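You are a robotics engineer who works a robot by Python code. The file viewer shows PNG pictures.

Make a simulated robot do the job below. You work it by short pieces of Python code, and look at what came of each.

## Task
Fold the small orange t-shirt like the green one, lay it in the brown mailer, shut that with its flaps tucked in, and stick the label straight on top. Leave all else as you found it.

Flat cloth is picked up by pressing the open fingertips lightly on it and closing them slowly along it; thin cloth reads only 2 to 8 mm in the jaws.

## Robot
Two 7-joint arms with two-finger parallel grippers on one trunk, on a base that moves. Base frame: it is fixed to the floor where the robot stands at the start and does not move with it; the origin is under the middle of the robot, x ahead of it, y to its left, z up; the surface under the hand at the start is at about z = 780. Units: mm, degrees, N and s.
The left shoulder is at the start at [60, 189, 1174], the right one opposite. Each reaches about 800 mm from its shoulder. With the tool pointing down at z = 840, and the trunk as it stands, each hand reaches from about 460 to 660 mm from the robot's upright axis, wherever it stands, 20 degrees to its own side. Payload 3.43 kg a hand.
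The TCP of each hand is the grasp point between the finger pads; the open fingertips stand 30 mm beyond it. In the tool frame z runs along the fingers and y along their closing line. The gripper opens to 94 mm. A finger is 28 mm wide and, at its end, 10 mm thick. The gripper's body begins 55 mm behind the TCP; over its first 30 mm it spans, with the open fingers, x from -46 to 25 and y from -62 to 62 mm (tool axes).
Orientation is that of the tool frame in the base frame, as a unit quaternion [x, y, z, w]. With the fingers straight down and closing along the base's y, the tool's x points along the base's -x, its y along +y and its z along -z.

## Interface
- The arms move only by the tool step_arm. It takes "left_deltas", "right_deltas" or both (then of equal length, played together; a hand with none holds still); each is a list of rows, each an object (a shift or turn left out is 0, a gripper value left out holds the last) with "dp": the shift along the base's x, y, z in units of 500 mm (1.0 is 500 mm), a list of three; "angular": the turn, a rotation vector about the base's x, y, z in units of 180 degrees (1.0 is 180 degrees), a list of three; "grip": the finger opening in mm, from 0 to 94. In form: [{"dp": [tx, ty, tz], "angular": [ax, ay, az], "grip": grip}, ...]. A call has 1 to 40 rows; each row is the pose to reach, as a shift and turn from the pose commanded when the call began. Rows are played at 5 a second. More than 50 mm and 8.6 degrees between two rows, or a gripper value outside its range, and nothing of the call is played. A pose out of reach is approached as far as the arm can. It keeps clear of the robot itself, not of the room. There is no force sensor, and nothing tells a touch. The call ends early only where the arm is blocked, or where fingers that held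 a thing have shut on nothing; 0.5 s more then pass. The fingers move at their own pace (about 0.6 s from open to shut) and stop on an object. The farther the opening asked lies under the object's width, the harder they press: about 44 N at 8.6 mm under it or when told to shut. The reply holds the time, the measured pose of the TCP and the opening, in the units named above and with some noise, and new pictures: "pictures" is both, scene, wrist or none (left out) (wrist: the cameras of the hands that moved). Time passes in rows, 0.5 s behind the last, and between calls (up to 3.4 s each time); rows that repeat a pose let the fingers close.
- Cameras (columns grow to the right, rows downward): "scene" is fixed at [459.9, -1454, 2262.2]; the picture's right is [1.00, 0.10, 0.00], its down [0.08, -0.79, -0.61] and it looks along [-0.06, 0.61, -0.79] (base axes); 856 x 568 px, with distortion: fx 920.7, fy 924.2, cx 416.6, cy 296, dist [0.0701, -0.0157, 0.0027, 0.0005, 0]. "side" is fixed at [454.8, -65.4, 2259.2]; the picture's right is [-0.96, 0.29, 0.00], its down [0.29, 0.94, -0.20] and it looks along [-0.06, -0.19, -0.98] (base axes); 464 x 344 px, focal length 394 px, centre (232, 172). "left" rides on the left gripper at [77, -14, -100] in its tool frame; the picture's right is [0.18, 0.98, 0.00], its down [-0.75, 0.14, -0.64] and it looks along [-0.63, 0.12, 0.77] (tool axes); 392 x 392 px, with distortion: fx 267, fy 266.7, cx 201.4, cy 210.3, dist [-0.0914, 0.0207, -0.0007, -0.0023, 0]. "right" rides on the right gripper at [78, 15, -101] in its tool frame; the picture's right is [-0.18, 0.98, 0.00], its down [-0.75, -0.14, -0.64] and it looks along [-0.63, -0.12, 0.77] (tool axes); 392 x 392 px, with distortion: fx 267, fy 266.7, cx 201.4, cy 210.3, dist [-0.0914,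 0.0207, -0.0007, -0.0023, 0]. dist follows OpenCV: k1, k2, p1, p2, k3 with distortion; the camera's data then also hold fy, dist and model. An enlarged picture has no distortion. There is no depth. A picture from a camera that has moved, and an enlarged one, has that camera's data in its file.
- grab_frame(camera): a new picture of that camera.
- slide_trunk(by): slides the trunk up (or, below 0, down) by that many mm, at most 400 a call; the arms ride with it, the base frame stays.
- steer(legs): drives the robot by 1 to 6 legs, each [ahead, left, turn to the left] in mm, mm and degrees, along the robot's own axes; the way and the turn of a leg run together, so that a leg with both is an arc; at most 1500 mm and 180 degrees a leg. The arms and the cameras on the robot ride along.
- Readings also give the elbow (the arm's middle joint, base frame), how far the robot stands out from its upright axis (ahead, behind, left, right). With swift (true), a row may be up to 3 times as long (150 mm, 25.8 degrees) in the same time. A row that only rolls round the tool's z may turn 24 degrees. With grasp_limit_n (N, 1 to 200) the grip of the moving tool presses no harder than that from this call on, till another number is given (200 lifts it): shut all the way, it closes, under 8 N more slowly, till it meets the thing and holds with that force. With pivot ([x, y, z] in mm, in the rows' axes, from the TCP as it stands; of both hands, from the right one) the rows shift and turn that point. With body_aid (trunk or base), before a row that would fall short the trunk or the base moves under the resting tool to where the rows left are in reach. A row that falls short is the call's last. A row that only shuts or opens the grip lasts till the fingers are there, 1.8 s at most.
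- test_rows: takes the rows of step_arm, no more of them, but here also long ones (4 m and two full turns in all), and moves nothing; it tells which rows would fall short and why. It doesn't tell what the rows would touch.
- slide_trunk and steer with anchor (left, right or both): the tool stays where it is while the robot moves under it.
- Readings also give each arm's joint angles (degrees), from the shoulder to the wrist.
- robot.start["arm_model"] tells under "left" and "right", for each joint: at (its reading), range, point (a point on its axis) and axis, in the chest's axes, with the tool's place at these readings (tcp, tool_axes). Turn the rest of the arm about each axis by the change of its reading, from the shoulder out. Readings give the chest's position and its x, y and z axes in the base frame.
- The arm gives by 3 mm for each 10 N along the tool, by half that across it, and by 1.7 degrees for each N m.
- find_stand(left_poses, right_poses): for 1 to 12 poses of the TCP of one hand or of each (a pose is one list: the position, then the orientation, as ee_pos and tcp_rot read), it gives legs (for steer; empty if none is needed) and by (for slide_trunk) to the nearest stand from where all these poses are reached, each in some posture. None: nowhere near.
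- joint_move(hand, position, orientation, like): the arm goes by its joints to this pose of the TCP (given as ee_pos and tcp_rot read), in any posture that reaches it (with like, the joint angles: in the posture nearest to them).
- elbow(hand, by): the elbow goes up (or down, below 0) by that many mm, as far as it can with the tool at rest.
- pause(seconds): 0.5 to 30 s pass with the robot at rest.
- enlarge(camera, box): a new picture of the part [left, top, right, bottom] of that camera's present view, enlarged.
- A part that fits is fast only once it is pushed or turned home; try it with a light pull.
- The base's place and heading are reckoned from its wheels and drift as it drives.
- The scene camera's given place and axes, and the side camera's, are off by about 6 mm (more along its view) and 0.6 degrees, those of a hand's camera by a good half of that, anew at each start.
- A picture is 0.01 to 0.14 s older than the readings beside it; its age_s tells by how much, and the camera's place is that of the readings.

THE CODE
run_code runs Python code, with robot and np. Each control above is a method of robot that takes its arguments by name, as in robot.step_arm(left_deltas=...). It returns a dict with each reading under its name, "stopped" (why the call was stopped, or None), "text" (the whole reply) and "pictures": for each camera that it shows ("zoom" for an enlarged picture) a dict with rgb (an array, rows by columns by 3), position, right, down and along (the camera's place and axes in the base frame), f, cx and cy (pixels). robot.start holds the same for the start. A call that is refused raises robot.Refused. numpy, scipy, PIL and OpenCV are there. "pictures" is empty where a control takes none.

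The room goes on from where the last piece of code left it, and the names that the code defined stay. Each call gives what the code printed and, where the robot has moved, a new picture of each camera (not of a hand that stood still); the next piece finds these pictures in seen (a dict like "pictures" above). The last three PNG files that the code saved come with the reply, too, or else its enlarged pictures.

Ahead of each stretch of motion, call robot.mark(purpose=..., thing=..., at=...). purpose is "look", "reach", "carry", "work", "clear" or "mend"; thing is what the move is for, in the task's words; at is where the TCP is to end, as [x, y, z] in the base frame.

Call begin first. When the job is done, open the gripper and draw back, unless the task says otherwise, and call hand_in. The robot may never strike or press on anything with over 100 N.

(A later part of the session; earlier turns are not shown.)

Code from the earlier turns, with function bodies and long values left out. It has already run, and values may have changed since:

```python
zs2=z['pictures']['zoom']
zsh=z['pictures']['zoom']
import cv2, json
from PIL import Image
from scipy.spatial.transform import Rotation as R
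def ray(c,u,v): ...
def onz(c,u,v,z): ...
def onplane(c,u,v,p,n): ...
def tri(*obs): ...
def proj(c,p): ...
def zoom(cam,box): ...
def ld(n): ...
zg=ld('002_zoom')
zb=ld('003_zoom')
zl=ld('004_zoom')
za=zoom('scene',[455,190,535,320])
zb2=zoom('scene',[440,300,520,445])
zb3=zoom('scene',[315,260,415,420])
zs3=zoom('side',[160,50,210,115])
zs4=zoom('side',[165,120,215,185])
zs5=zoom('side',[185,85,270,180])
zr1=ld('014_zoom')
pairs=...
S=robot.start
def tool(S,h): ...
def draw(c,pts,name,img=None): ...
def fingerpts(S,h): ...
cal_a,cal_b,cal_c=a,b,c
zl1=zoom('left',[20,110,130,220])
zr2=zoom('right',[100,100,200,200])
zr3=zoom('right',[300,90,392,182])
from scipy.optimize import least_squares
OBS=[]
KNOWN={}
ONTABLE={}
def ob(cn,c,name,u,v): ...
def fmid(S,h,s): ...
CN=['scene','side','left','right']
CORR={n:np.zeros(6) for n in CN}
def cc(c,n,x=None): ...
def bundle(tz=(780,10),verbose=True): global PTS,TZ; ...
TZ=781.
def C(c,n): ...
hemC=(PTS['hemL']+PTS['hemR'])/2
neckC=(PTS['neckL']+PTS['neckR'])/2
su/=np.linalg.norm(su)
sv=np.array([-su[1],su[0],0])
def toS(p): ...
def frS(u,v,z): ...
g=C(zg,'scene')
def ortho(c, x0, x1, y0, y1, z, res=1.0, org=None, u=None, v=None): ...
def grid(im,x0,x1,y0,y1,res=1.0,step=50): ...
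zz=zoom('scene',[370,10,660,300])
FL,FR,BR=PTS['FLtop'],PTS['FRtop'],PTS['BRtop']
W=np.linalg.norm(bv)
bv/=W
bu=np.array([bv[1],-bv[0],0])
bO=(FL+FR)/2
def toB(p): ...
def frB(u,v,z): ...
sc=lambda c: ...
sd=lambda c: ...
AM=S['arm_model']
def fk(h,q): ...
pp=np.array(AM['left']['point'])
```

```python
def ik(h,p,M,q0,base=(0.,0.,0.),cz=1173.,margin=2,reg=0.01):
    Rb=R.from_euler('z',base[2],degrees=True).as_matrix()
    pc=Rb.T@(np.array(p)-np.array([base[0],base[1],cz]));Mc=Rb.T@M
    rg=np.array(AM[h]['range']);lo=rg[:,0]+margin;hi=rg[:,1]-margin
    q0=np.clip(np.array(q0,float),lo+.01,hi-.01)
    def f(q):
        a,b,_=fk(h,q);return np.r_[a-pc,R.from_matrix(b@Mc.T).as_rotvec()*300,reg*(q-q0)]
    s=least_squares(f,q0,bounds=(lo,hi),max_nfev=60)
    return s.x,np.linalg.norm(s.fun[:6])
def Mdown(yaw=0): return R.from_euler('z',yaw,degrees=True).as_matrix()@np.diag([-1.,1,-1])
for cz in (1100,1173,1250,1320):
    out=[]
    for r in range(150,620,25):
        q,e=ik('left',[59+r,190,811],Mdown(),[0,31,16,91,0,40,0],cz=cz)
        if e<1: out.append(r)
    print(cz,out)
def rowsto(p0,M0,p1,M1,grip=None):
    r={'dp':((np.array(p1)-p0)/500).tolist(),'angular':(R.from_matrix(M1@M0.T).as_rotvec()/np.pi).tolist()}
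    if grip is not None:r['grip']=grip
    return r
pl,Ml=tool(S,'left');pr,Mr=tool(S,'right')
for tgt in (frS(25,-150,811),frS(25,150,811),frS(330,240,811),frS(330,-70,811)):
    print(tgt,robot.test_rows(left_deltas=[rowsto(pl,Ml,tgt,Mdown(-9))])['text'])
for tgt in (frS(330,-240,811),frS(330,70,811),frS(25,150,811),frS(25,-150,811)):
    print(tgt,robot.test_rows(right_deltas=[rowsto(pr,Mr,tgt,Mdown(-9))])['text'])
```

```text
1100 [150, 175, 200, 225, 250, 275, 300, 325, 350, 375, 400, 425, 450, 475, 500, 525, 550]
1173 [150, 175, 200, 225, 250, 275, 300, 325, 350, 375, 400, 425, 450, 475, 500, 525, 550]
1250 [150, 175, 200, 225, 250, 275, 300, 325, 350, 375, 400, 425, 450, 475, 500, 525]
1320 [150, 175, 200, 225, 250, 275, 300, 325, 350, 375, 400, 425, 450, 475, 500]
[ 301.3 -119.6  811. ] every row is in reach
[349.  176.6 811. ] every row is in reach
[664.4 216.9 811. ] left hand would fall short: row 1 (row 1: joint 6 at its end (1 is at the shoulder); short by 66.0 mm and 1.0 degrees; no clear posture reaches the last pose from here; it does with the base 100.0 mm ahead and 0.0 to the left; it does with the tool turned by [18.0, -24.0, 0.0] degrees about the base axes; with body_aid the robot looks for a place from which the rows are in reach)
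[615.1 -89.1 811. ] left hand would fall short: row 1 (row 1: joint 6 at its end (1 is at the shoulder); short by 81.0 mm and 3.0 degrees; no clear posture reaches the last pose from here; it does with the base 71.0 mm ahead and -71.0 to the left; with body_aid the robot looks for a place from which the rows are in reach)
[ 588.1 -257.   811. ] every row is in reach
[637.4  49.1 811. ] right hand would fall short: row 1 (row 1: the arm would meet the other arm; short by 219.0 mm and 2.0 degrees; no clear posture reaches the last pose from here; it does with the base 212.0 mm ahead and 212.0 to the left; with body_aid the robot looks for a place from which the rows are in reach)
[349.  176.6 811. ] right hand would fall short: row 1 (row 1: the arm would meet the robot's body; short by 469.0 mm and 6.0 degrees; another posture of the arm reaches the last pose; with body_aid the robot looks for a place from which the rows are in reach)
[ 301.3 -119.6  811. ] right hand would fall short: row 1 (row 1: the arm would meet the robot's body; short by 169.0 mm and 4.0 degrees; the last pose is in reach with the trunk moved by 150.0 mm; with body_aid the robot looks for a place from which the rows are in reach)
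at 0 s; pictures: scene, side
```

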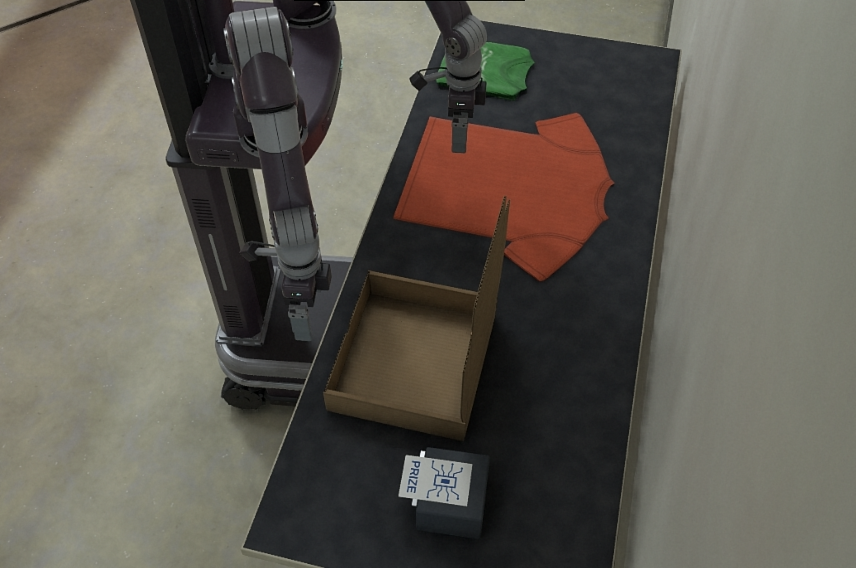

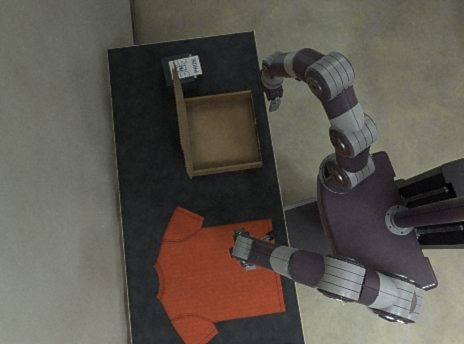

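```python
zc1=zoom('scene',[160,0,400,200]);zc2=zoom('side',[290,130,450,300]);zc3=zoom('right',[0,0,392,130])
```

```text
at 0 s; pictures: 033_zoom.png, 034_zoom.png, 035_zoom.png
```

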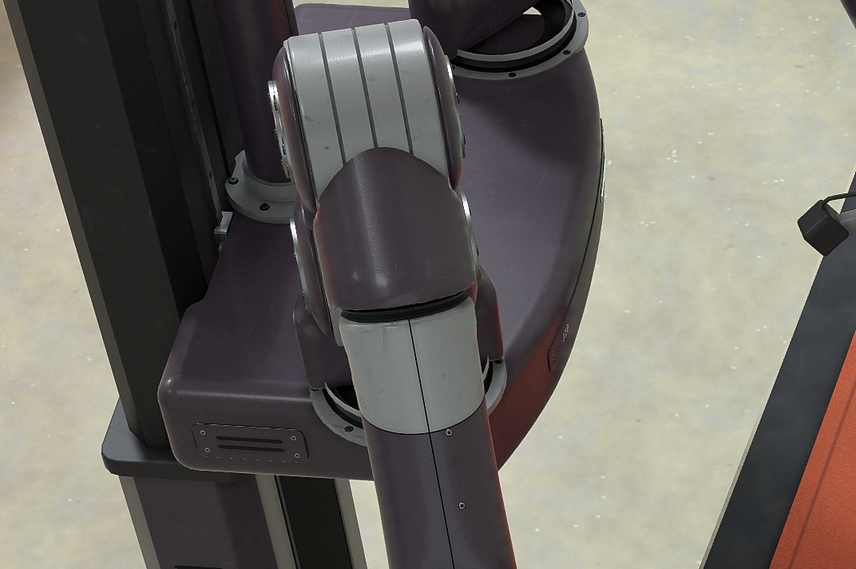

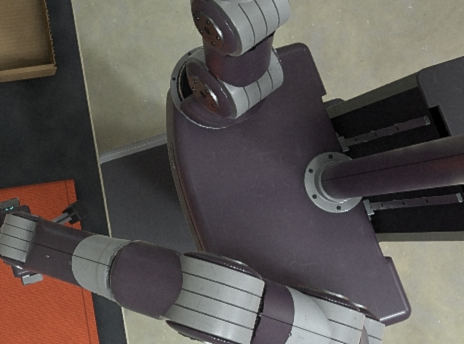

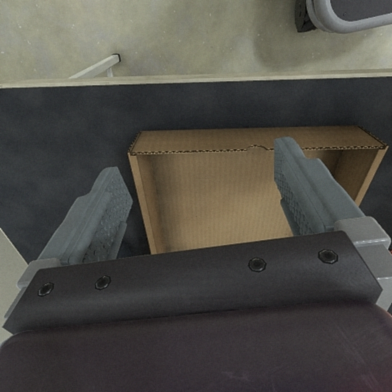

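```python
for uv in [(167,110),(172,170),(190,225),(205,255),(305,45),(410,315)]: print(onz(sd(zc2),*uv,1073))
for uv in [(185,468),(170,385)]: print(onplane(sc(zc1),*uv,[0,-255,0],np.array([0,1,0])))
print(onz(sd(zc2),100,160,300),onz(sd(zc2),165,140,300))
SY=np.degrees(np.arctan2(su[1],su[0]))
def Rax(a,deg): return R.from_rotvec(np.array(a)*np.radians(deg)).as_matrix()
def Mlean(lv=0,lu=0,yaw=0):
    # wrist leans toward +v by lv, toward -u (robot) by lu
    return Rax(su,-lv)@Rax(sv,-lu)@Mdown(SY+yaw)
print(Mlean(30,0)[:,2]@sv,Mlean(0,30)[:,2]@su)
def armpts(h,q,base,cz):
    p,M,J=fk(h,q);Rb=Rax([0,0,1],base[2]);o=np.array([base[0],base[1],cz])
    segs=[(J[1],J[2],62),(J[2],J[3],62),(J[3],J[4],55),(J[4],J[5],48),(J[5],J[6],50),(J[6],p-M[:,2]*60,50),(p-M[:,2]*50,p+M[:,2]*15,22),(p+M@[85,0,-105],p+M@[40,0,-115],25),(p+M@[0,-45,-70],p+M@[0,45,-70],22)]
    P=[];r=[]
    for a,b,rr in segs:
        for t in np.linspace(0,1,4): P.append(a+(b-a)*t);r.append(rr)
    P=np.array(P);return P,P@Rb.T+o,np.array(r)
def platedist(Pc,r):
    x,y,z=Pc.T;xf=165-45*(np.minimum(abs(y),250)/230)**2
    d=np.stack([np.maximum(x-xf,0),np.maximum(abs(y)-255,0),np.maximum(np.maximum(z+100,-205-z),0)],1)
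    return (np.linalg.norm(d,axis=1)-r)[12:].min()
def liddist(Pw,r):
    q=np.array([toB(p) for p in Pw]);d=np.stack([q[:,0]-259,np.maximum(abs(q[:,1])-np.where(q[:,2]>1130,130,186),0),np.maximum(q[:,2]-1152,0)],1)
    return (np.linalg.norm(d,axis=1)-r).min()
QN={'left':np.array([-20,31,16,91,0,40,20.]),'right':np.array([-20,31,16,91,0,40,20.])}
def evalpath(path,base,cz,q0=None,verbose=False):
    q=dict(QN) if q0 is None else dict(q0);worst=dict(e=0,plate=999,arms=999,lid=999)
    for st in path:
        A={}
        for h,(p,M) in st.items():
            q[h],e=ik(h,p,M,q[h],base,cz);A[h]=armpts(h,q[h],base,cz)
            worst['e']=max(worst['e'],e);worst['plate']=min(worst['plate'],platedist(A[h][0],A[h][2]));worst['lid']=min(worst['lid'],liddist(A[h][1],A[h][2]))
            if verbose: print(h,q[h].round(),round(e,1),round(platedist(A[h][0],A[h][2])),round(liddist(A[h][1],A[h][2])))
        if len(A)==2:
            D=np.linalg.norm(A['left'][0][:,None]-A['right'][0][None],axis=2)-A['left'][2][:,None]-A['right'][2][None]
            worst['arms']=min(worst['arms'],D.min())
            if verbose: print('  arms',round(D.min()))
    return {k:round(float(v)) for k,v in worst.items()}
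def tipP(u,v,z,M): return frS(u,v,z)-30*M[:,2]
def sidefold(s,lvh=35,lvs=10,lus=20,lus0=0):
    hh,hs=('left','right') if s<0 else ('right','left');path=[]
    for t in (0,.5,1):
        c=np.cos(np.pi*t);si=np.sin(np.pi*t)
        Mh=Mlean(-s*lvh*t,0);Ms=Mlean(-s*lvs*t,lus0+(lus-lus0)*t)
        path.append({hh:(tipP(22,s*(91+42*c),781+40*si+8*t,Mh),Mh),hs:(tipP(335,s*(91+125*c),781+100*si+12*t,Ms),Ms)})
    return path
def baseS(u,v,dth=0): p=frS(u,v,0);return (p[0],p[1],SY+dth)
print(toS(np.zeros(3)))
print(evalpath(sidefold(-1),(0,0,0),1173,verbose=True))
for u0 in(-290,-260,-230):
  for cz in(1173,1250):
    print(u0,cz,evalpath(sidefold(-1),baseS(u0,0),cz),evalpath(sidefold(1),baseS(u0,0),cz))
```

```text
[ 141.8 -177.3 1073. ]
[ 164.5  -89.6 1073. ]
[ 166.    -5.7 1073. ]
[ 159.5   41.3 1073. ]
[ -95.1 -211.7 1073. ]
[ -94.7  206.5 1073. ]
[ -81.2 -255.  1031.7]
[ -76.2 -255.  1105.6]
[ 138.  -181.3  300. ] [ -31.8 -181.8  300. ]
-0.5 0.5
[-291.5  -79.8    0. ]
left [-50.  50.  29.  88.  -0.  13.  41.] 0.0 54 259
right [ 5. 82.  4. 47.  0. 47.  4.] 0.0 298 55
  arms 19
left [-35.  10.  83.  65.  49.  21. -20.] 0.0 42 306
right [-11.  63.   7.  61. -12.  42.  28.] 0.0 284 181
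  arms 78
left [-16.  18.  93.  54.  75.  36. -64.] 0.0 82 352
right [-26.  94.  -3.  32. -26.  49.  49.] 0.0 214 268
  arms 64
{'e': 0, 'plate': 42, 'arms': 19, 'lid': 55}
-290 1173 {'e': 7, 'plate': 41, 'arms': -10, 'lid': 64} {'e': 6, 'plate': 41, 'arms': -9, 'lid': 202}
-290 1250 {'e': 18, 'plate': 83, 'arms': -11, 'lid': 61} {'e': 18, 'plate': 85, 'arms': -10, 'lid': 206}
-260 1173 {'e': 0, 'plate': 12, 'arms': -26, 'lid': 65} {'e': 0, 'plate': 12, 'arms': -25, 'lid': 202}
-260 1250 {'e': 0, 'plate': 43, 'arms': -20, 'lid': 65} {'e': 0, 'plate': 43, 'arms': -19, 'lid': 202}
-230 1173 {'e': 0, 'plate': -10, 'arms': -32, 'lid': 64} {'e': 0, 'plate': -10, 'arms': -32, 'lid': 202}
-230 1250 {'e': 0, 'plate': 37, 'arms': -36, 'lid': 64} {'e': 0, 'plate': 37, 'arms': -35, 'lid': 202}
at 0 s; pictures: none, as the robot has not moved
```

```python
from scipy.interpolate import PchipInterpolator, CubicSpline
from scipy.spatial.transform import RotationSpline, Slerp
CMD={h:[*tool(S,h),94.] for h in('left','right')}
LAST=S;BASE=(0.,0.,0.);CZ=1173.
def sync(r,hs=('left','right')):
    for h in hs: CMD[h][0],CMD[h][1]=tool(r,h)
def curve(h,wps,start=None):
    # wps: list of (p,M,grip or None); returns f(s), s in 0..1, and its length in 'rows at full speed'
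    st=CMD[h] if start is None else start
    P=[np.array(st[0])];Ms=[st[1]];G=[st[2]]
    for w in wps:
        P.append(np.array(w[0],float) if w[0] is not None else P[-1]);Ms.append(w[1] if w[1] is not None else Ms[-1]);G.append(w[2] if len(w)>2 and w[2] is not None else G[-1])
    d=[max(np.linalg.norm(P[i+1]-P[i])/45,np.degrees(R.from_matrix(Ms[i+1]@Ms[i].T).magnitude())/7.5,0.05) for i in range(len(P)-1)]
    t=np.r_[0,np.cumsum(d)];L=t[-1];t/=L
    fp=PchipInterpolator(t,np.array(P));fr=Slerp(t,R.from_matrix(Ms))
    return (lambda s:(fp(s),fr(np.clip(s,0,1)).as_matrix(),float(np.interp(s,t,G)))),L
def ease(n):
    k=min(3,n/2);x=(np.arange(n)+.5);w=np.minimum(1,np.minimum(x,n-x)/k);return np.cumsum(w)/w.sum()
def plan(speed=1.,n=None,start=None,**hw):
    cs={h:curve(h,w,None if start is None else start[h]) for h,w in hw.items()}
    n=n or max(2,int(np.ceil(max(c[1] for c in cs.values())/speed))+2)
    while True:
        out={h:[c[0](s) for s in ease(n)] for h,c in cs.items()}
        ok=True
        for h in out:
            q=[CMD[h] if start is None else start[h]]+out[h]
            for a,b in zip(q,q[1:]):
                if np.linalg.norm(a[0]-b[0])>49 or np.degrees(R.from_matrix(b[1]@a[1].T).magnitude())>8.4: ok=False
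        if ok: return out
        n+=1
def cat(*ps): return {h:sum([list(p[h]) for p in ps],[]) for h in ps[0]}
def endof(p): return {h:p[h][-1] for h in p}
def torows(pl_):
    return {h+'_deltas':[rowsto(CMD[h][0],CMD[h][1],p,M,float(np.clip(g,0,94))) for p,M,g in v] for h,v in pl_.items()}
def test(pl_):
    n=len(next(iter(pl_.values())))
    if n>40:
        idx=np.unique(np.linspace(0,n-1,40).round().astype(int));pl_={h:[v[i] for i in idx] for h,v in pl_.items()}
    return robot.test_rows(**torows(pl_))['text']
def status(r):
    for h in('left','right'):
        p,M=tool(r,h);print(h,'pos',p,'meas-cmd',p-CMD[h][0],'rot',round(np.degrees(R.from_matrix(M@CMD[h][1].T).magnitude()),1),'w',r[h+'_gripper_width'],'q',r[h+'_joint angles'])
    print('t',r['time'],'chest',r['chest position'],'base',r['robot x, y, heading'],'stopped',r['stopped'])
def run(pl_,quiet=False,**kw):
    global LAST
    n=len(next(iter(pl_.values())))
    for i in range(0,n,40):
        part={h:v[i:i+40] for h,v in pl_.items()}
        r=robot.step_arm(**torows(part),**kw);LAST=r
        for h,v in part.items(): CMD[h]=[np.array(v[-1][0]),v[-1][1],v[-1][2]]
        if r['stopped']:
            print('STOPPED',r['text']);sync(r,part.keys());return r
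    if not quiet: status(r)
    return r
def qnow(): return {h:np.array(LAST[h+'_joint angles']) for h in('left','right')}
def check(pl_,verbose=False,every=2):
    n=len(next(iter(pl_.values())));idx=sorted(set(list(range(0,n,every))+[n-1]))
    path=[{h:((pl_[h][i] if h in pl_ else CMD[h])[:2]) for h in('left','right')} for i in idx]
    return evalpath(path,BASE,LAST['chest position'][2],qnow(),verbose)
M0=Mlean()
ap=plan(left=[(frS(40,-140,900),M0,40),(frS(22,-145,836),M0,32)],
        right=[(np.array([300,-400,1000.]),None,70),(np.array([420,-245,960.]),M0,45),(np.array([540,-228,890.]),M0,34),(frS(335,-223,836),M0,34)])
print(len(ap['left']),check(ap,True));print(test(ap))
```

```text
left [-36.  32.  16.  91.  -0.  40.  35.] 0.0 140 225
right [ 71.  22.  19. 108.  -0.  30. -71.] 0.0 214 249
  arms 215
left [-38.  32.  17.  92.  -0.  38.  37.] 0.0 122 223
right [ 62.  19.  21. 112.  -0.  28. -62.] 0.0 193 214
  arms 199
left [-42.  33.  19.  93.  -0.  35.  39.] 0.0 99 224
right [ 47.  16.  21. 115.  -0.  27. -47.] 0.0 166 165
  arms 169
left [-45.  34.  21.  94.  -0.  31.  40.] 0.0 81 228
right [ 31.  16.  22. 116.  -0.  26. -29.] 0.0 143 123
  arms 127
left [-48.  36.  22.  94.  -0.  28.  41.] 0.0 66 234
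right [ 15.  21.  23. 112.  -0.  24.  -9.] 0.0 160 91
  arms 63
left [-49.  39.  24.  93.  -0.  24.  40.] 0.0 53 240
right [  8.  32.  20. 101.   0.  27.   1.] 0.0 209 65
  arms 46
left [-51.  42.  25.  92.  -0.  21.  42.] 0.0 43 246
right [ 5. 49. 15. 82.  0. 34.  4.] 0.0 282 34
  arms 32
left [-52.  46.  27.  90.  -0.  17.  42.] 0.0 38 251
right [ 5. 69.  8. 61.  0. 43.  4.] 0.0 303 54
  arms 17
left [-52.  47.  27.  89.  -0.  16.  43.] 0.0 40 252
right [ 6. 77.  4. 51.  0. 47.  3.] 0.0 304 50
  arms 18
17 {'e': 0, 'plate': 38, 'arms': 17, 'lid': 34}
every row is in reach
at 0 s; pictures: scene, side
```

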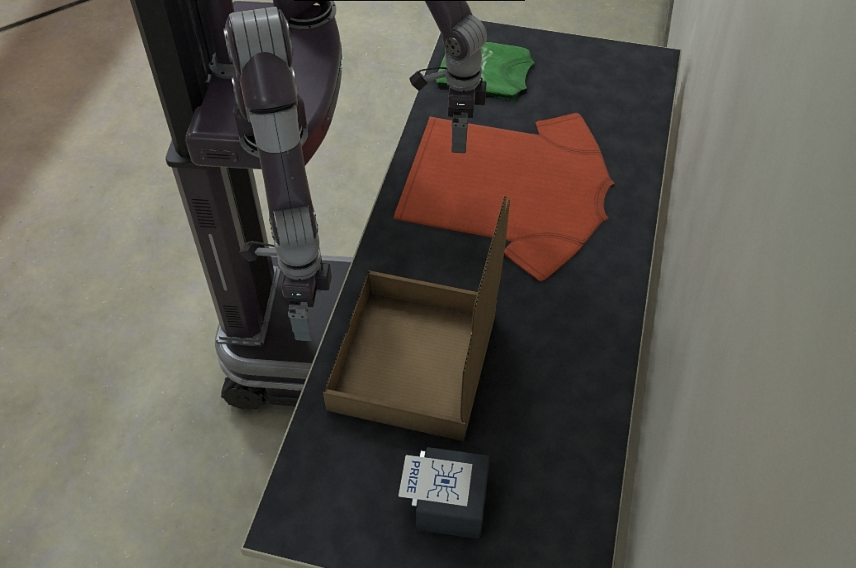

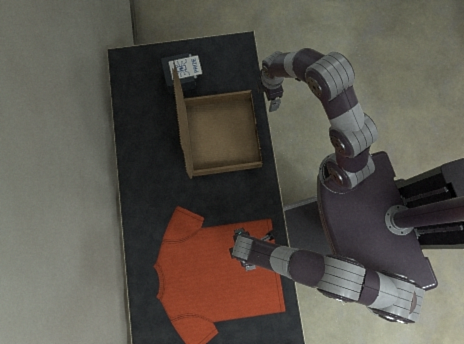

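```python
robot.mark(purpose='reach',thing='orange t-shirt (right sleeve and hem corner)',at=frS(335,-223,811).tolist())
r=run(ap)
def wz(h,box=None,name=None,pts=()):
    z=zoom(h,box or [100,60,300,260]);z=cc(z,h)
    if name:
        s=2;im=cv2.resize(z['rgb'],None,fx=s,fy=s,interpolation=cv2.INTER_CUBIC)
        z=dict(z,rgb=im,f=z['f']*s,cx=(z['cx']+.5)*s-.5,cy=(z['cy']+.5)*s-.5)
        draw(z,pts,name)
    return z
wl=wz('left',None,'a.png',[PTS['hemR'],frS(22,-161,785),frS(22,-129,785),frS(50,-166,784)]+fingerpts(r,'left'))
wr=wz('right',None,'b.png',[PTS['slvR_out'],PTS['slvR_in'],frS(335,-240,785),frS(335,-206,785)]+fingerpts(r,'right'))
```

```text
left pos [ 298.8 -113.2  837.4] meas-cmd [-0.3  1.   1.4] rot 0.3 w 33.0 q [-51.8, 45.9, 28.1, 90.2, -0.2, 15.7, 42.9]
right pos [ 595.4 -240.1  836.9] meas-cmd [-0.3  0.9  0.9] rot 0.1 w 33.0 q [5.4, 74.7, 7.0, 51.7, -0.1, 46.4, 3.9]
t 4.5 chest [2.3, -1.2, 1173.2] base [0.7, 1.8, -0.0] stopped None
at 5 s; pictures: scene, right, left, side, a.png, b.png
```

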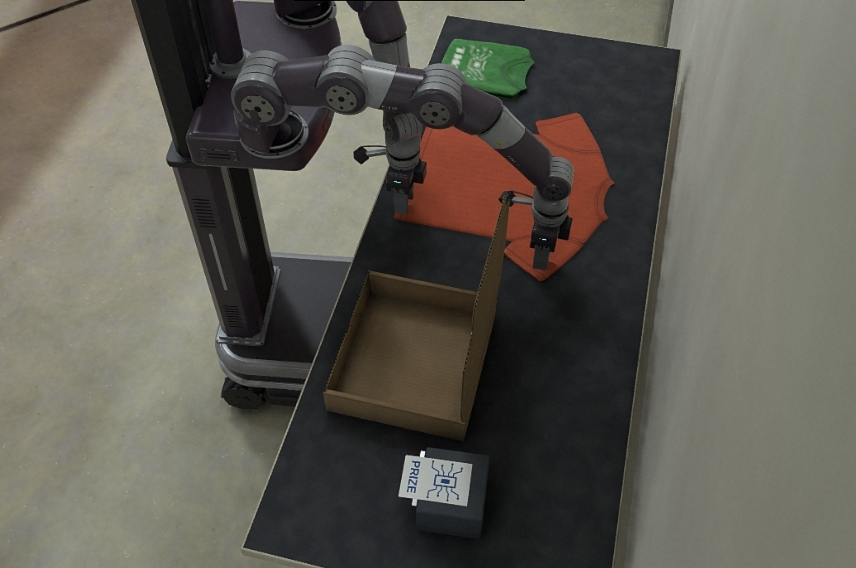

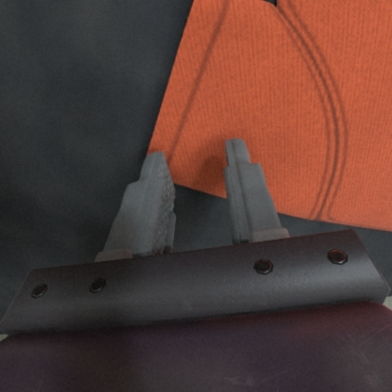

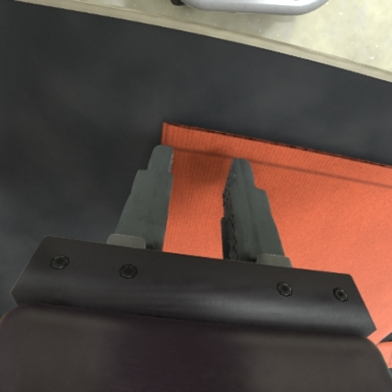

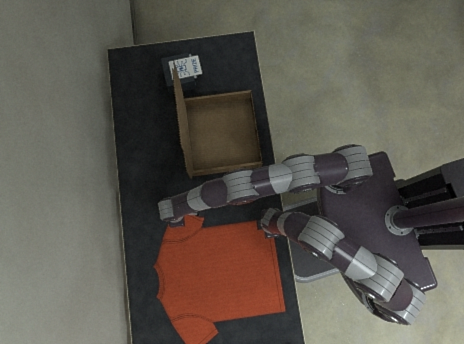

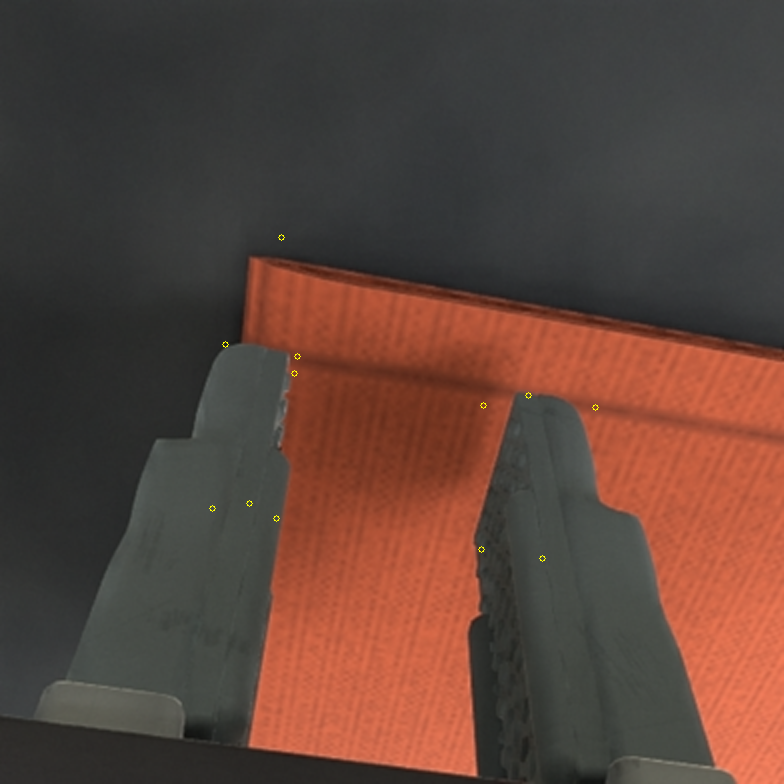

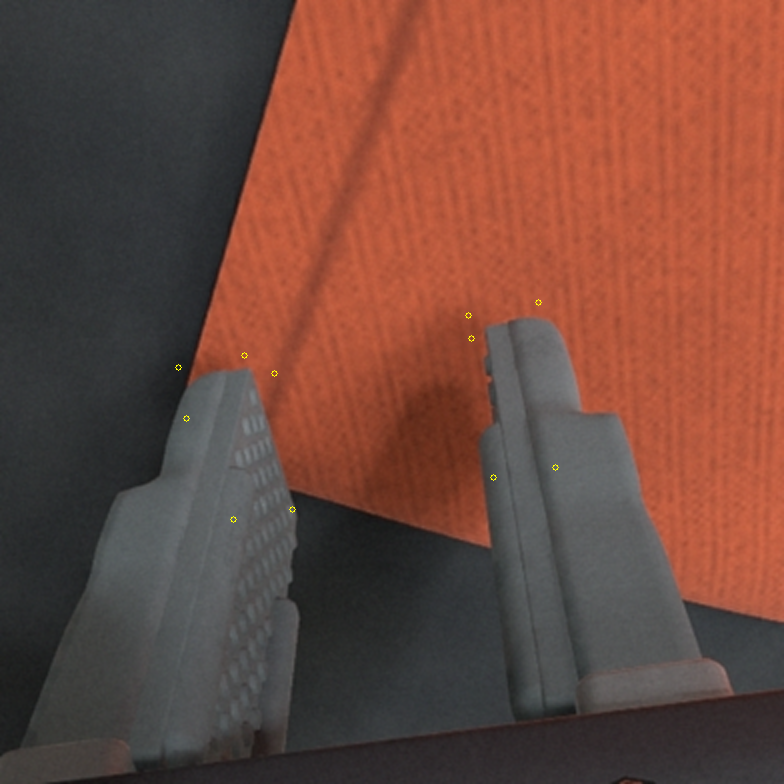

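```python
def raw(h,box,s=2):
    z=zoom(h,box);im=cv2.resize(z['rgb'],None,fx=s,fy=s,interpolation=cv2.INTER_CUBIC)
    return dict(z,rgb=im,f=z['f']*s,cx=(z['cx']+.5)*s-.5,cy=(z['cy']+.5)*s-.5)
wl=raw('left',[100,60,300,260]);wr=raw('right',[100,60,300,260])
def fin(r,h,s):
    p,M=tool(r,h);return p+M@np.array([13,s*r[h+'_gripper_width']/2,29.5])
for nm,h,c,s_,uv,rr in [('a1','left',wl,-1,(290,353),r),('a2','left',wl,1,(515,395),r),('a3','right',wr,-1,(250,368),r),('a4','right',wr,1,(487,326),r),
    ('a5','left',zl1,-1,(350,110),S),('a6','right',zr2,-1,(52,241),S),('a7','right',zr1,1,(231,124),S),('a8','left',S['pictures']['left'],1,(284,167),S)]:
    KNOWN[nm]=(fin(rr,h,s_),0.7);ob(h,c,nm,*uv)
ob('left',wl,'hemR',250,257)
bundle(tz=(780,5))
print(toS(onz(cc(wl,'left'),250,257,784)),toS(onz(cc(wl,'left'),780,352,784)))
print([toS(onz(cc(wr,'right'),*uv,785)) for uv in[(296,0),(190,382),(292,488),(780,620)]])
zg4=zoom('scene',[430,25,545,110])
Image.fromarray(grid(ortho(sc(zg4),-50,250,230,500,797,.4),-50,250,230,500,.4)).save('a.png')
Image.fromarray(zg4['rgb']).save('b.png')
```

```text
cost 18.639248247534578 table 781.902163849389
scene [-0.55, -0.08, 0.31, -2.66, 3.56, -8.25]
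side [-0.03, 0.15, -0.06, 1.56, 1.28, 0.0]
left [0.17, -0.24, 0.05, 0.45, -0.73, -5.34]
right [-0.19, 0.14, 0.36, 0.99, 2.75, -0.62]
BRtop [ 459.5 -657.5  848.6] [1.0, 1.0] 
FLtop [ 249.9 -331.5  843.5] [1.0, 0.5, 1.5] 
FRbot [ 205.4 -617.5  783.3] [0.4, 0.7] 
FRtop [ 204.8 -618.2  848. ] [0.6, 1.3, 1.0] 
a1 [ 283.2 -127.4  807.8] [0.6] [ 283.3 -127.4  807.9]
a2 [288.4 -94.8 807.9] [0.1] [288.5 -94.8 808. ]
a3 [ 580.  -254.5  807.4] [0.6] [ 580.  -254.4  807.4]
a4 [ 585.3 -221.6  807.4] [0.8] [ 585.2 -221.8  807.4]
a5 [ 398.9 -105.1  973.5] [0.7] [ 399.  -105.2  973.6]
a6 [ 160.6 -579.1  967.1] [0.5] [ 160.5 -579.1  967.1]
a7 [ 159.9 -484.9  966.5] [0.3] [ 159.9 -485.   966.5]
a8 [399.  -11.2 973. ] [0.2] [399.  -11.1 973. ]
fL [ 410.9 -116.8  972.1] [0.4] [ 412.  -115.2  973.7]
fR [ 175.7 -589.6  966.4] [0.3] [ 173.5 -589.   967.1]
fR2 [ 175.7 -474.6  965.9] [0.4] [ 172.9 -474.9  966.5]
hemL [328.4 193.7 784.6] [0.4, 0.4] 
hemR [ 276.5 -134.3  784.8] [0.6, 1.9, 1.6] 
la [ 364.8 -732.4  856.8] [0.3, 0.3] 
lb [ 360.4 -808.9  858.1] [0.1, 0.1] 
lc [ 474.  -815.6  859.2] [0.5, 0.5] 
neckL [755.3  12.1 784.3] [0.8, 0.6] 
neckR [737.8 -96.2 785.6] [0.9, 0.8] 
pitL [585.5 152.4 785.1] [1.2, 1.2] 
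pitR [ 532.9 -177.6  784.7] [0.7, 0.7] 
shL [727.6 106.7 784.7] [0.6, 0.5] 
shR [ 682.2 -175.2  784.9] [0.1, 0.1] 
slvL_in [577.2 193.6 785.6] [1.2, 1.1] 
slvR_in [ 517.3 -209.2  784.9] [1.1, 4.8, 0.9] 
slvR_out [ 597.5 -278.6  784.6] [2.1, 1.8, 0.2] 
[   4.6 -169.5  784. ] [  4.4 -80.5 784. ]
[array([ 281.3, -223.8,  785. ]), array([ 333.4, -255.9,  785. ]), array([ 357.9, -244.2,  785. ]), array([ 408.9, -153.3,  785. ])]
at 5 s; pictures: a.png, b.png
```

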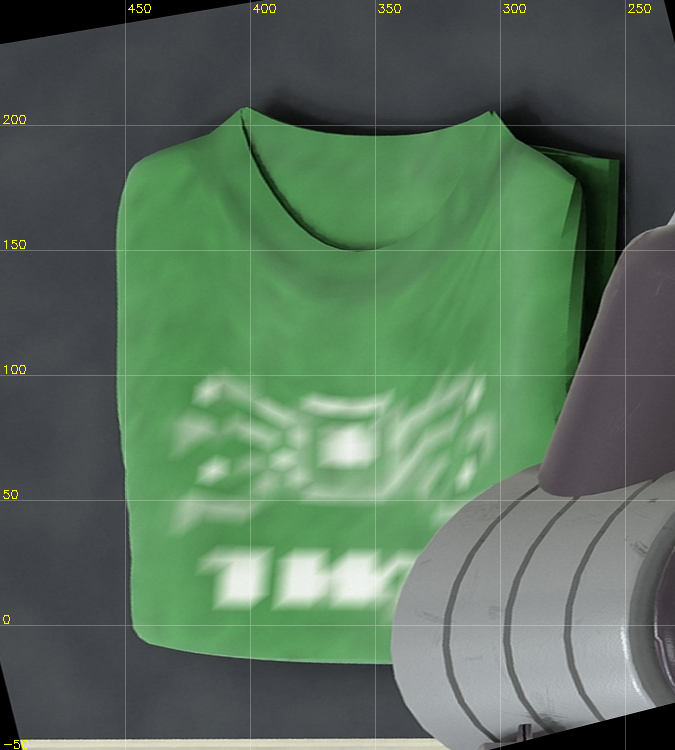

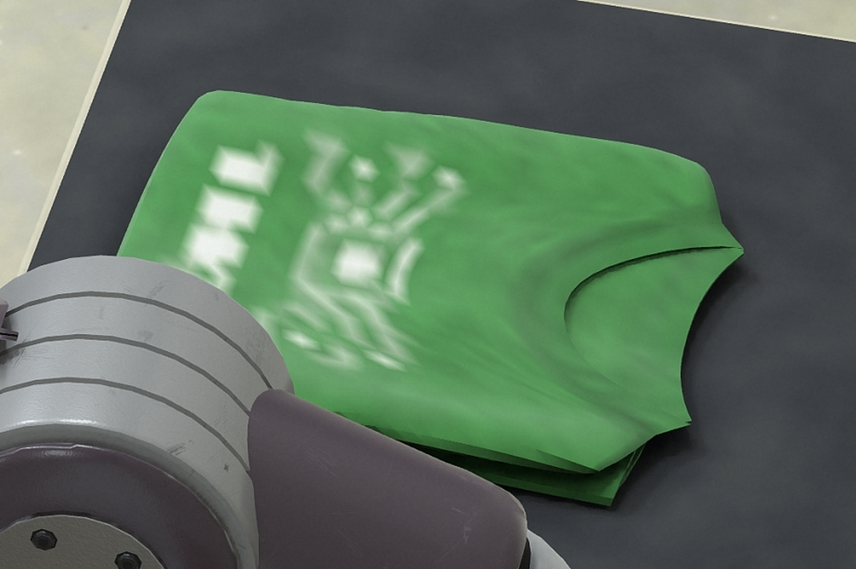

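```python
hemC=(PTS['hemL']+PTS['hemR'])/2;neckC=(PTS['neckL']+PTS['neckR'])/2
su=neckC-hemC;su[2]=0;su/=np.linalg.norm(su);sv=np.array([-su[1],su[0],0]);SY=np.degrees(np.arctan2(su[1],su[0]));M0=Mlean()
print(SY,toS(CMD['left'][0]),toS(CMD['right'][0]))
pl_=plan(n=4,left=[(frS(23,-144,810),M0,32)],right=[(frS(333,-222,810),M0,34)])
r=run(pl_)
```

```text
-9.174223388067269 [  19.6 -142.6  836. ] [ 332.7 -220.4  836. ]
left pos [ 301.1 -115.4  815.3] meas-cmd [-1.1  0.7  5.3] rot 0.4 w 31.7 q [-51.6, 50.4, 28.0, 86.6, -0.4, 15.3, 43.1]
right pos [ 595.1 -241.2  814.9] meas-cmd [-0.7  1.4  4.9] rot 0.3 w 33.0 q [5.5, 79.2, 6.3, 48.1, -0.2, 46.2, 3.8]
t 5.8 chest [0.4, -0.8, 1173.5] base [0.7, 1.8, -0.0] stopped None
at 6 s; pictures: scene, right, left, side
```

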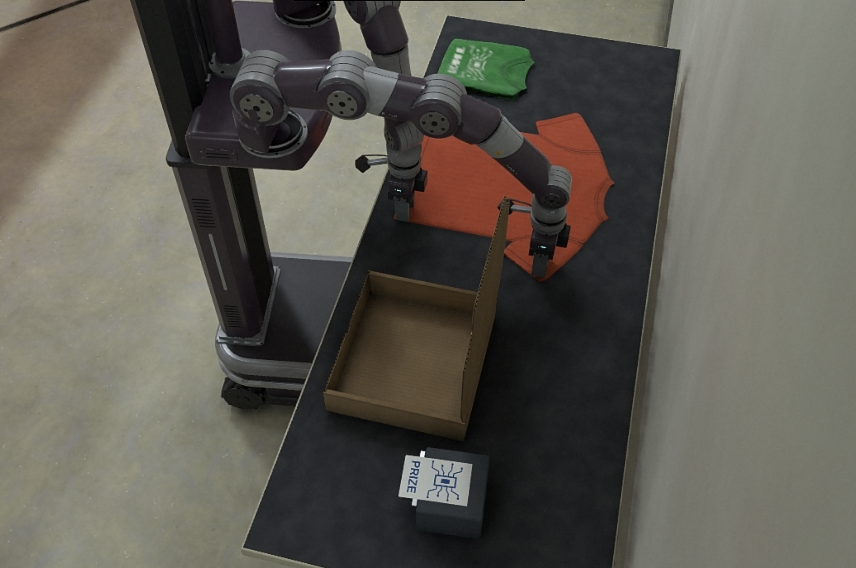

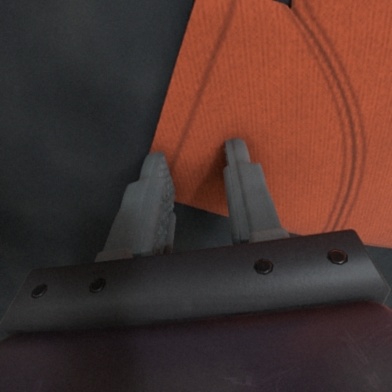

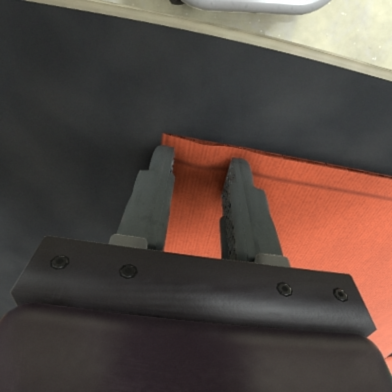

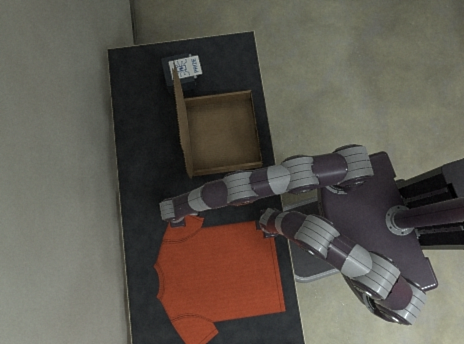

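```python
def pinch(spec,steps=7):
    # spec: hand -> (shift vector of TCP over the closing, lift)
    out={}
    for h,(dv,dz) in spec.items():
        p,M,g=CMD[h];L=[]
        for i in range(1,steps+1):
            t=i/steps;gi=g*(1-t)
            L.append((p+dv*min(1,(g-gi)/(g-4))+np.array([0,0,dz])*min(1,i/2),M,gi))
        L+= [L[-1]]
        out[h]=L
    return out
robot.mark(purpose='work',thing='orange t-shirt (pinch right sleeve and hem corner)',at=frS(333,-208,811).tolist())
r=run(pinch({'left':(sv*14,1),'right':(sv*15,1)}))
Image.fromarray(np.hstack([raw('left',[120,90,280,250])['rgb'],raw('right',[120,90,280,250])['rgb']])).save('a.png')
```

```text
left pos [ 304.6 -103.8  815.4] meas-cmd [ 0.2 -1.5  4.4] rot 0.4 w 3.6 q [-50.0, 49.0, 29.2, 88.5, 0.6, 12.9, 40.2]
right pos [ 598.2 -227.9  815. ] meas-cmd [-0.  -0.2  4. ] rot 0.4 w 2.6 q [3.9, 79.6, 5.9, 47.5, -0.5, 47.1, 5.4]
t 7.9 chest [1.0, -1.6, 1173.2] base [0.7, 1.8, -0.0] stopped None
at 8 s; pictures: scene, right, left, side, a.png
```

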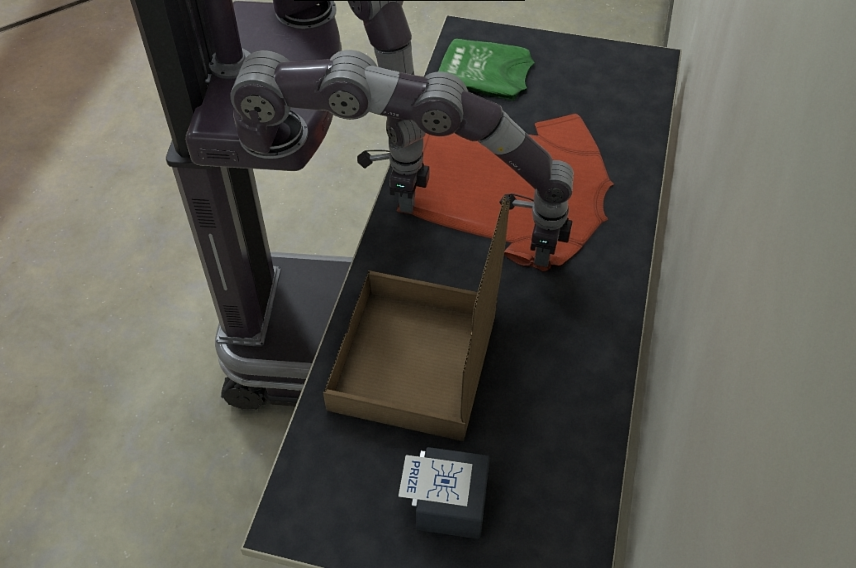

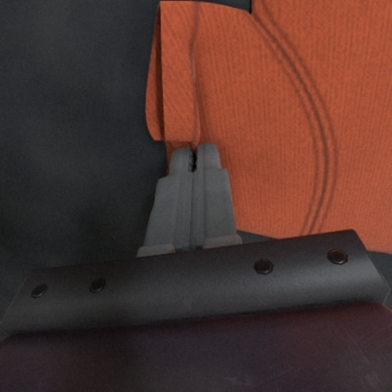

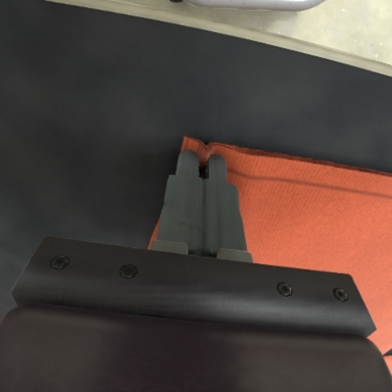

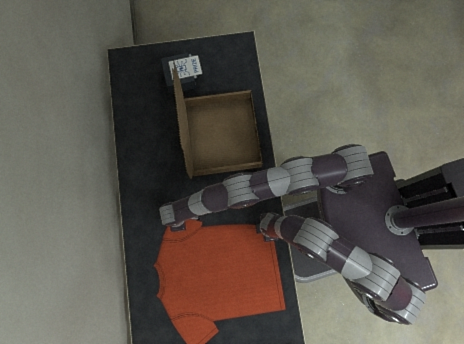

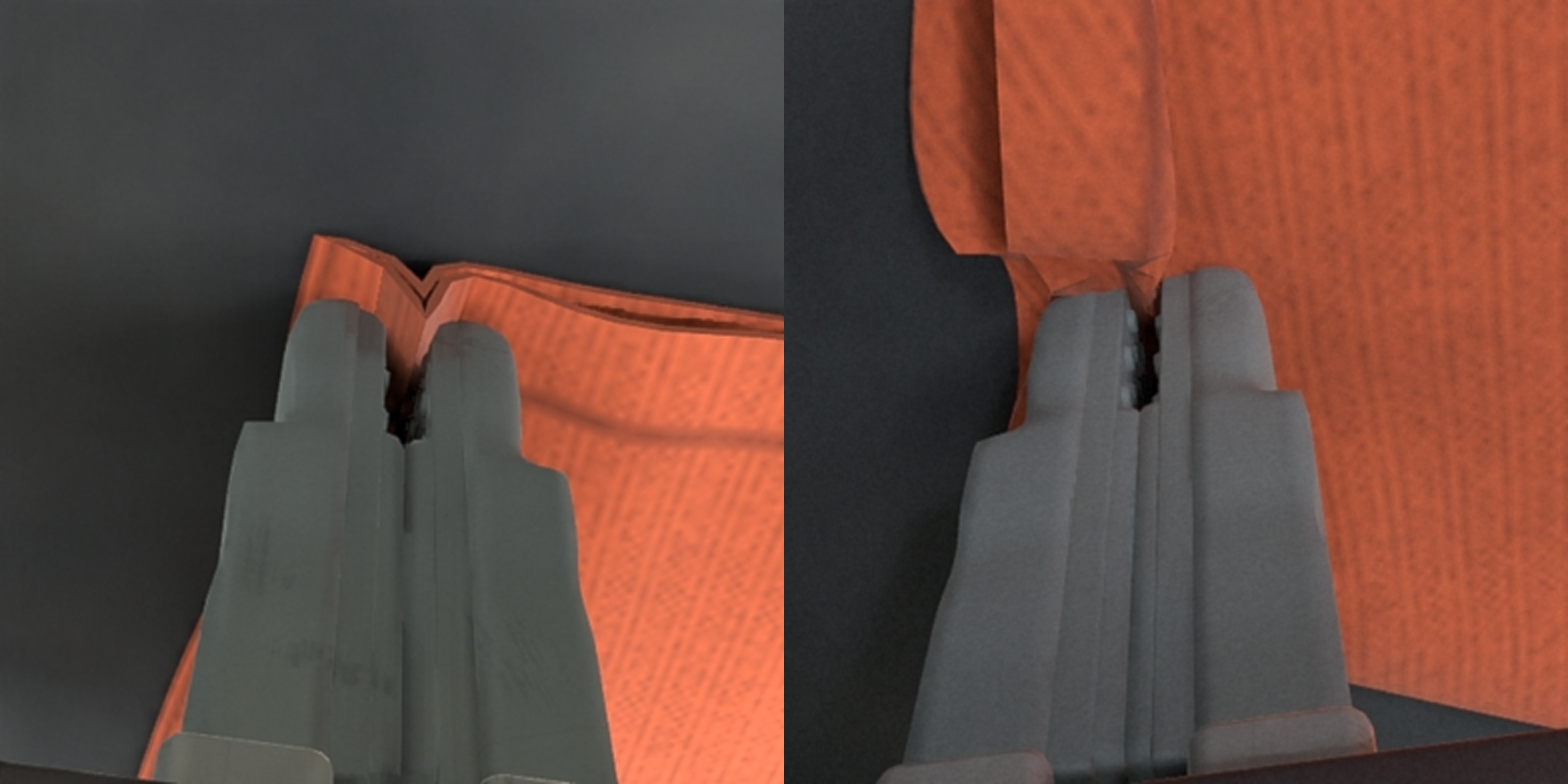

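```python
def foldarc(s,hh,hs,vh1,vs1,zh1,zs1,lvh=38,lvs=10,lus=20,n=16,k=.85):
    out={hh:[],hs:[]}
    for h,v1,z1,lv,lu in((hh,vh1,zh1,lvh,0),(hs,vs1,zs1,lvs,lus)):
        p,M,g=CMD[h];t0=toS(p+30*M[:,2]);c=(t0[1]+v1)/2;rr=(t0[1]-v1)/2
        for t in ease(n):
            th=np.pi*t;Mi=Mlean(-s*lv*t,lu*min(1,t*1.2))
            out[h].append((tipP(t0[0],c+rr*np.cos(th),785+k*abs(rr)*np.sin(th)+(z1-785)*t,Mi),Mi,0))
    return out
fa=foldarc(-1,'left','right',-57,17,799,800)
print(check(fa));t=test(fa);print(t)
if t.startswith('every'):
    robot.mark(purpose='work',thing='orange t-shirt (fold right side in)',at=fa['right'][-1][0].tolist())
    r=run(fa)
    zz=zoom('scene',[380,95,630,295]);Image.fromarray(zz['rgb']).save('a.png')
```

```text
{'e': 0, 'plate': 43, 'arms': 19, 'lid': 61}
every row is in reach
left pos [318.  -10.8 823.2] meas-cmd [-1.   1.2  0.6] rot 0.2 w 3.3 q [-15.4, 20.1, 85.6, 62.6, 81.1, 38.1, -71.1]
right pos [623.9   0.5 828.8] meas-cmd [-0.7  0.6  1. ] rot 0.3 w 2.6 q [-25.1, 82.5, 6.2, 39.7, -28.6, 43.7, 52.0]
t 12.5 chest [2.3, 0.5, 1170.7] base [0.7, 1.8, -0.0] stopped None
at 13 s; pictures: scene, right, left, side, a.png
```

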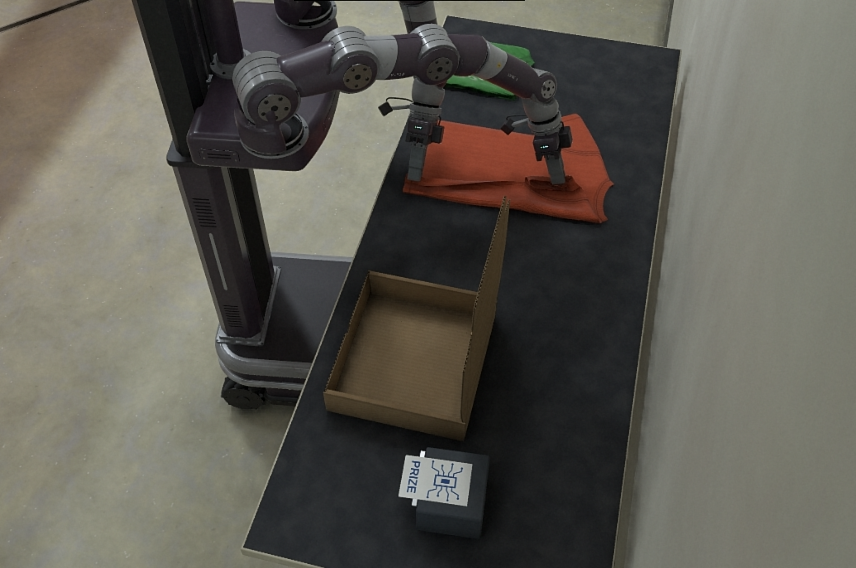

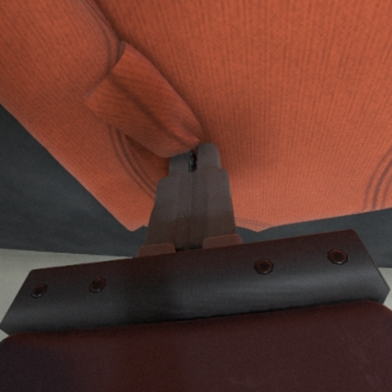

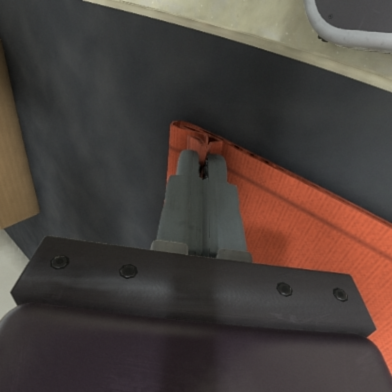

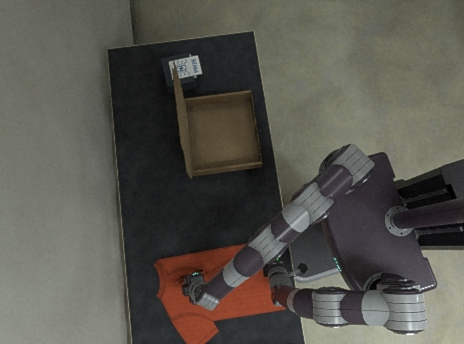

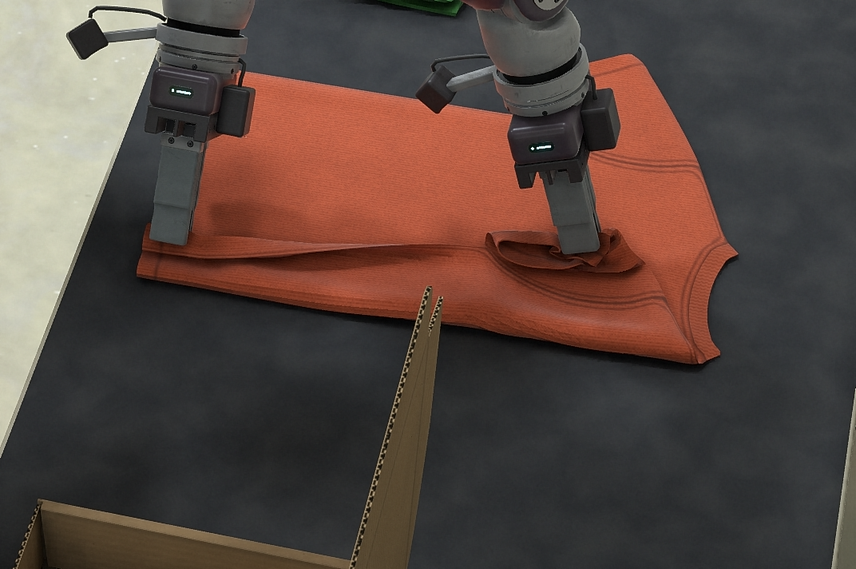

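```python
def top(name='a.png',z=787,box=[380,95,630,295],x0=-60,x1=480,y0=-200,y1=290,res=.6):
    zz=zoom('scene',box);Image.fromarray(grid(ortho(sc(zz),x0,x1,y0,y1,z,res),x0,x1,y0,y1,res)).save(name)
top()
Image.fromarray(zoom('scene',[510,160,620,230])['rgb']).save('b.png')
Image.fromarray(np.hstack([raw('left',[120,90,280,250])['rgb'],raw('right',[60,20,280,240])['rgb']])).save('c.png')
```

```text
at 13 s; pictures: a.png, b.png, c.png
```

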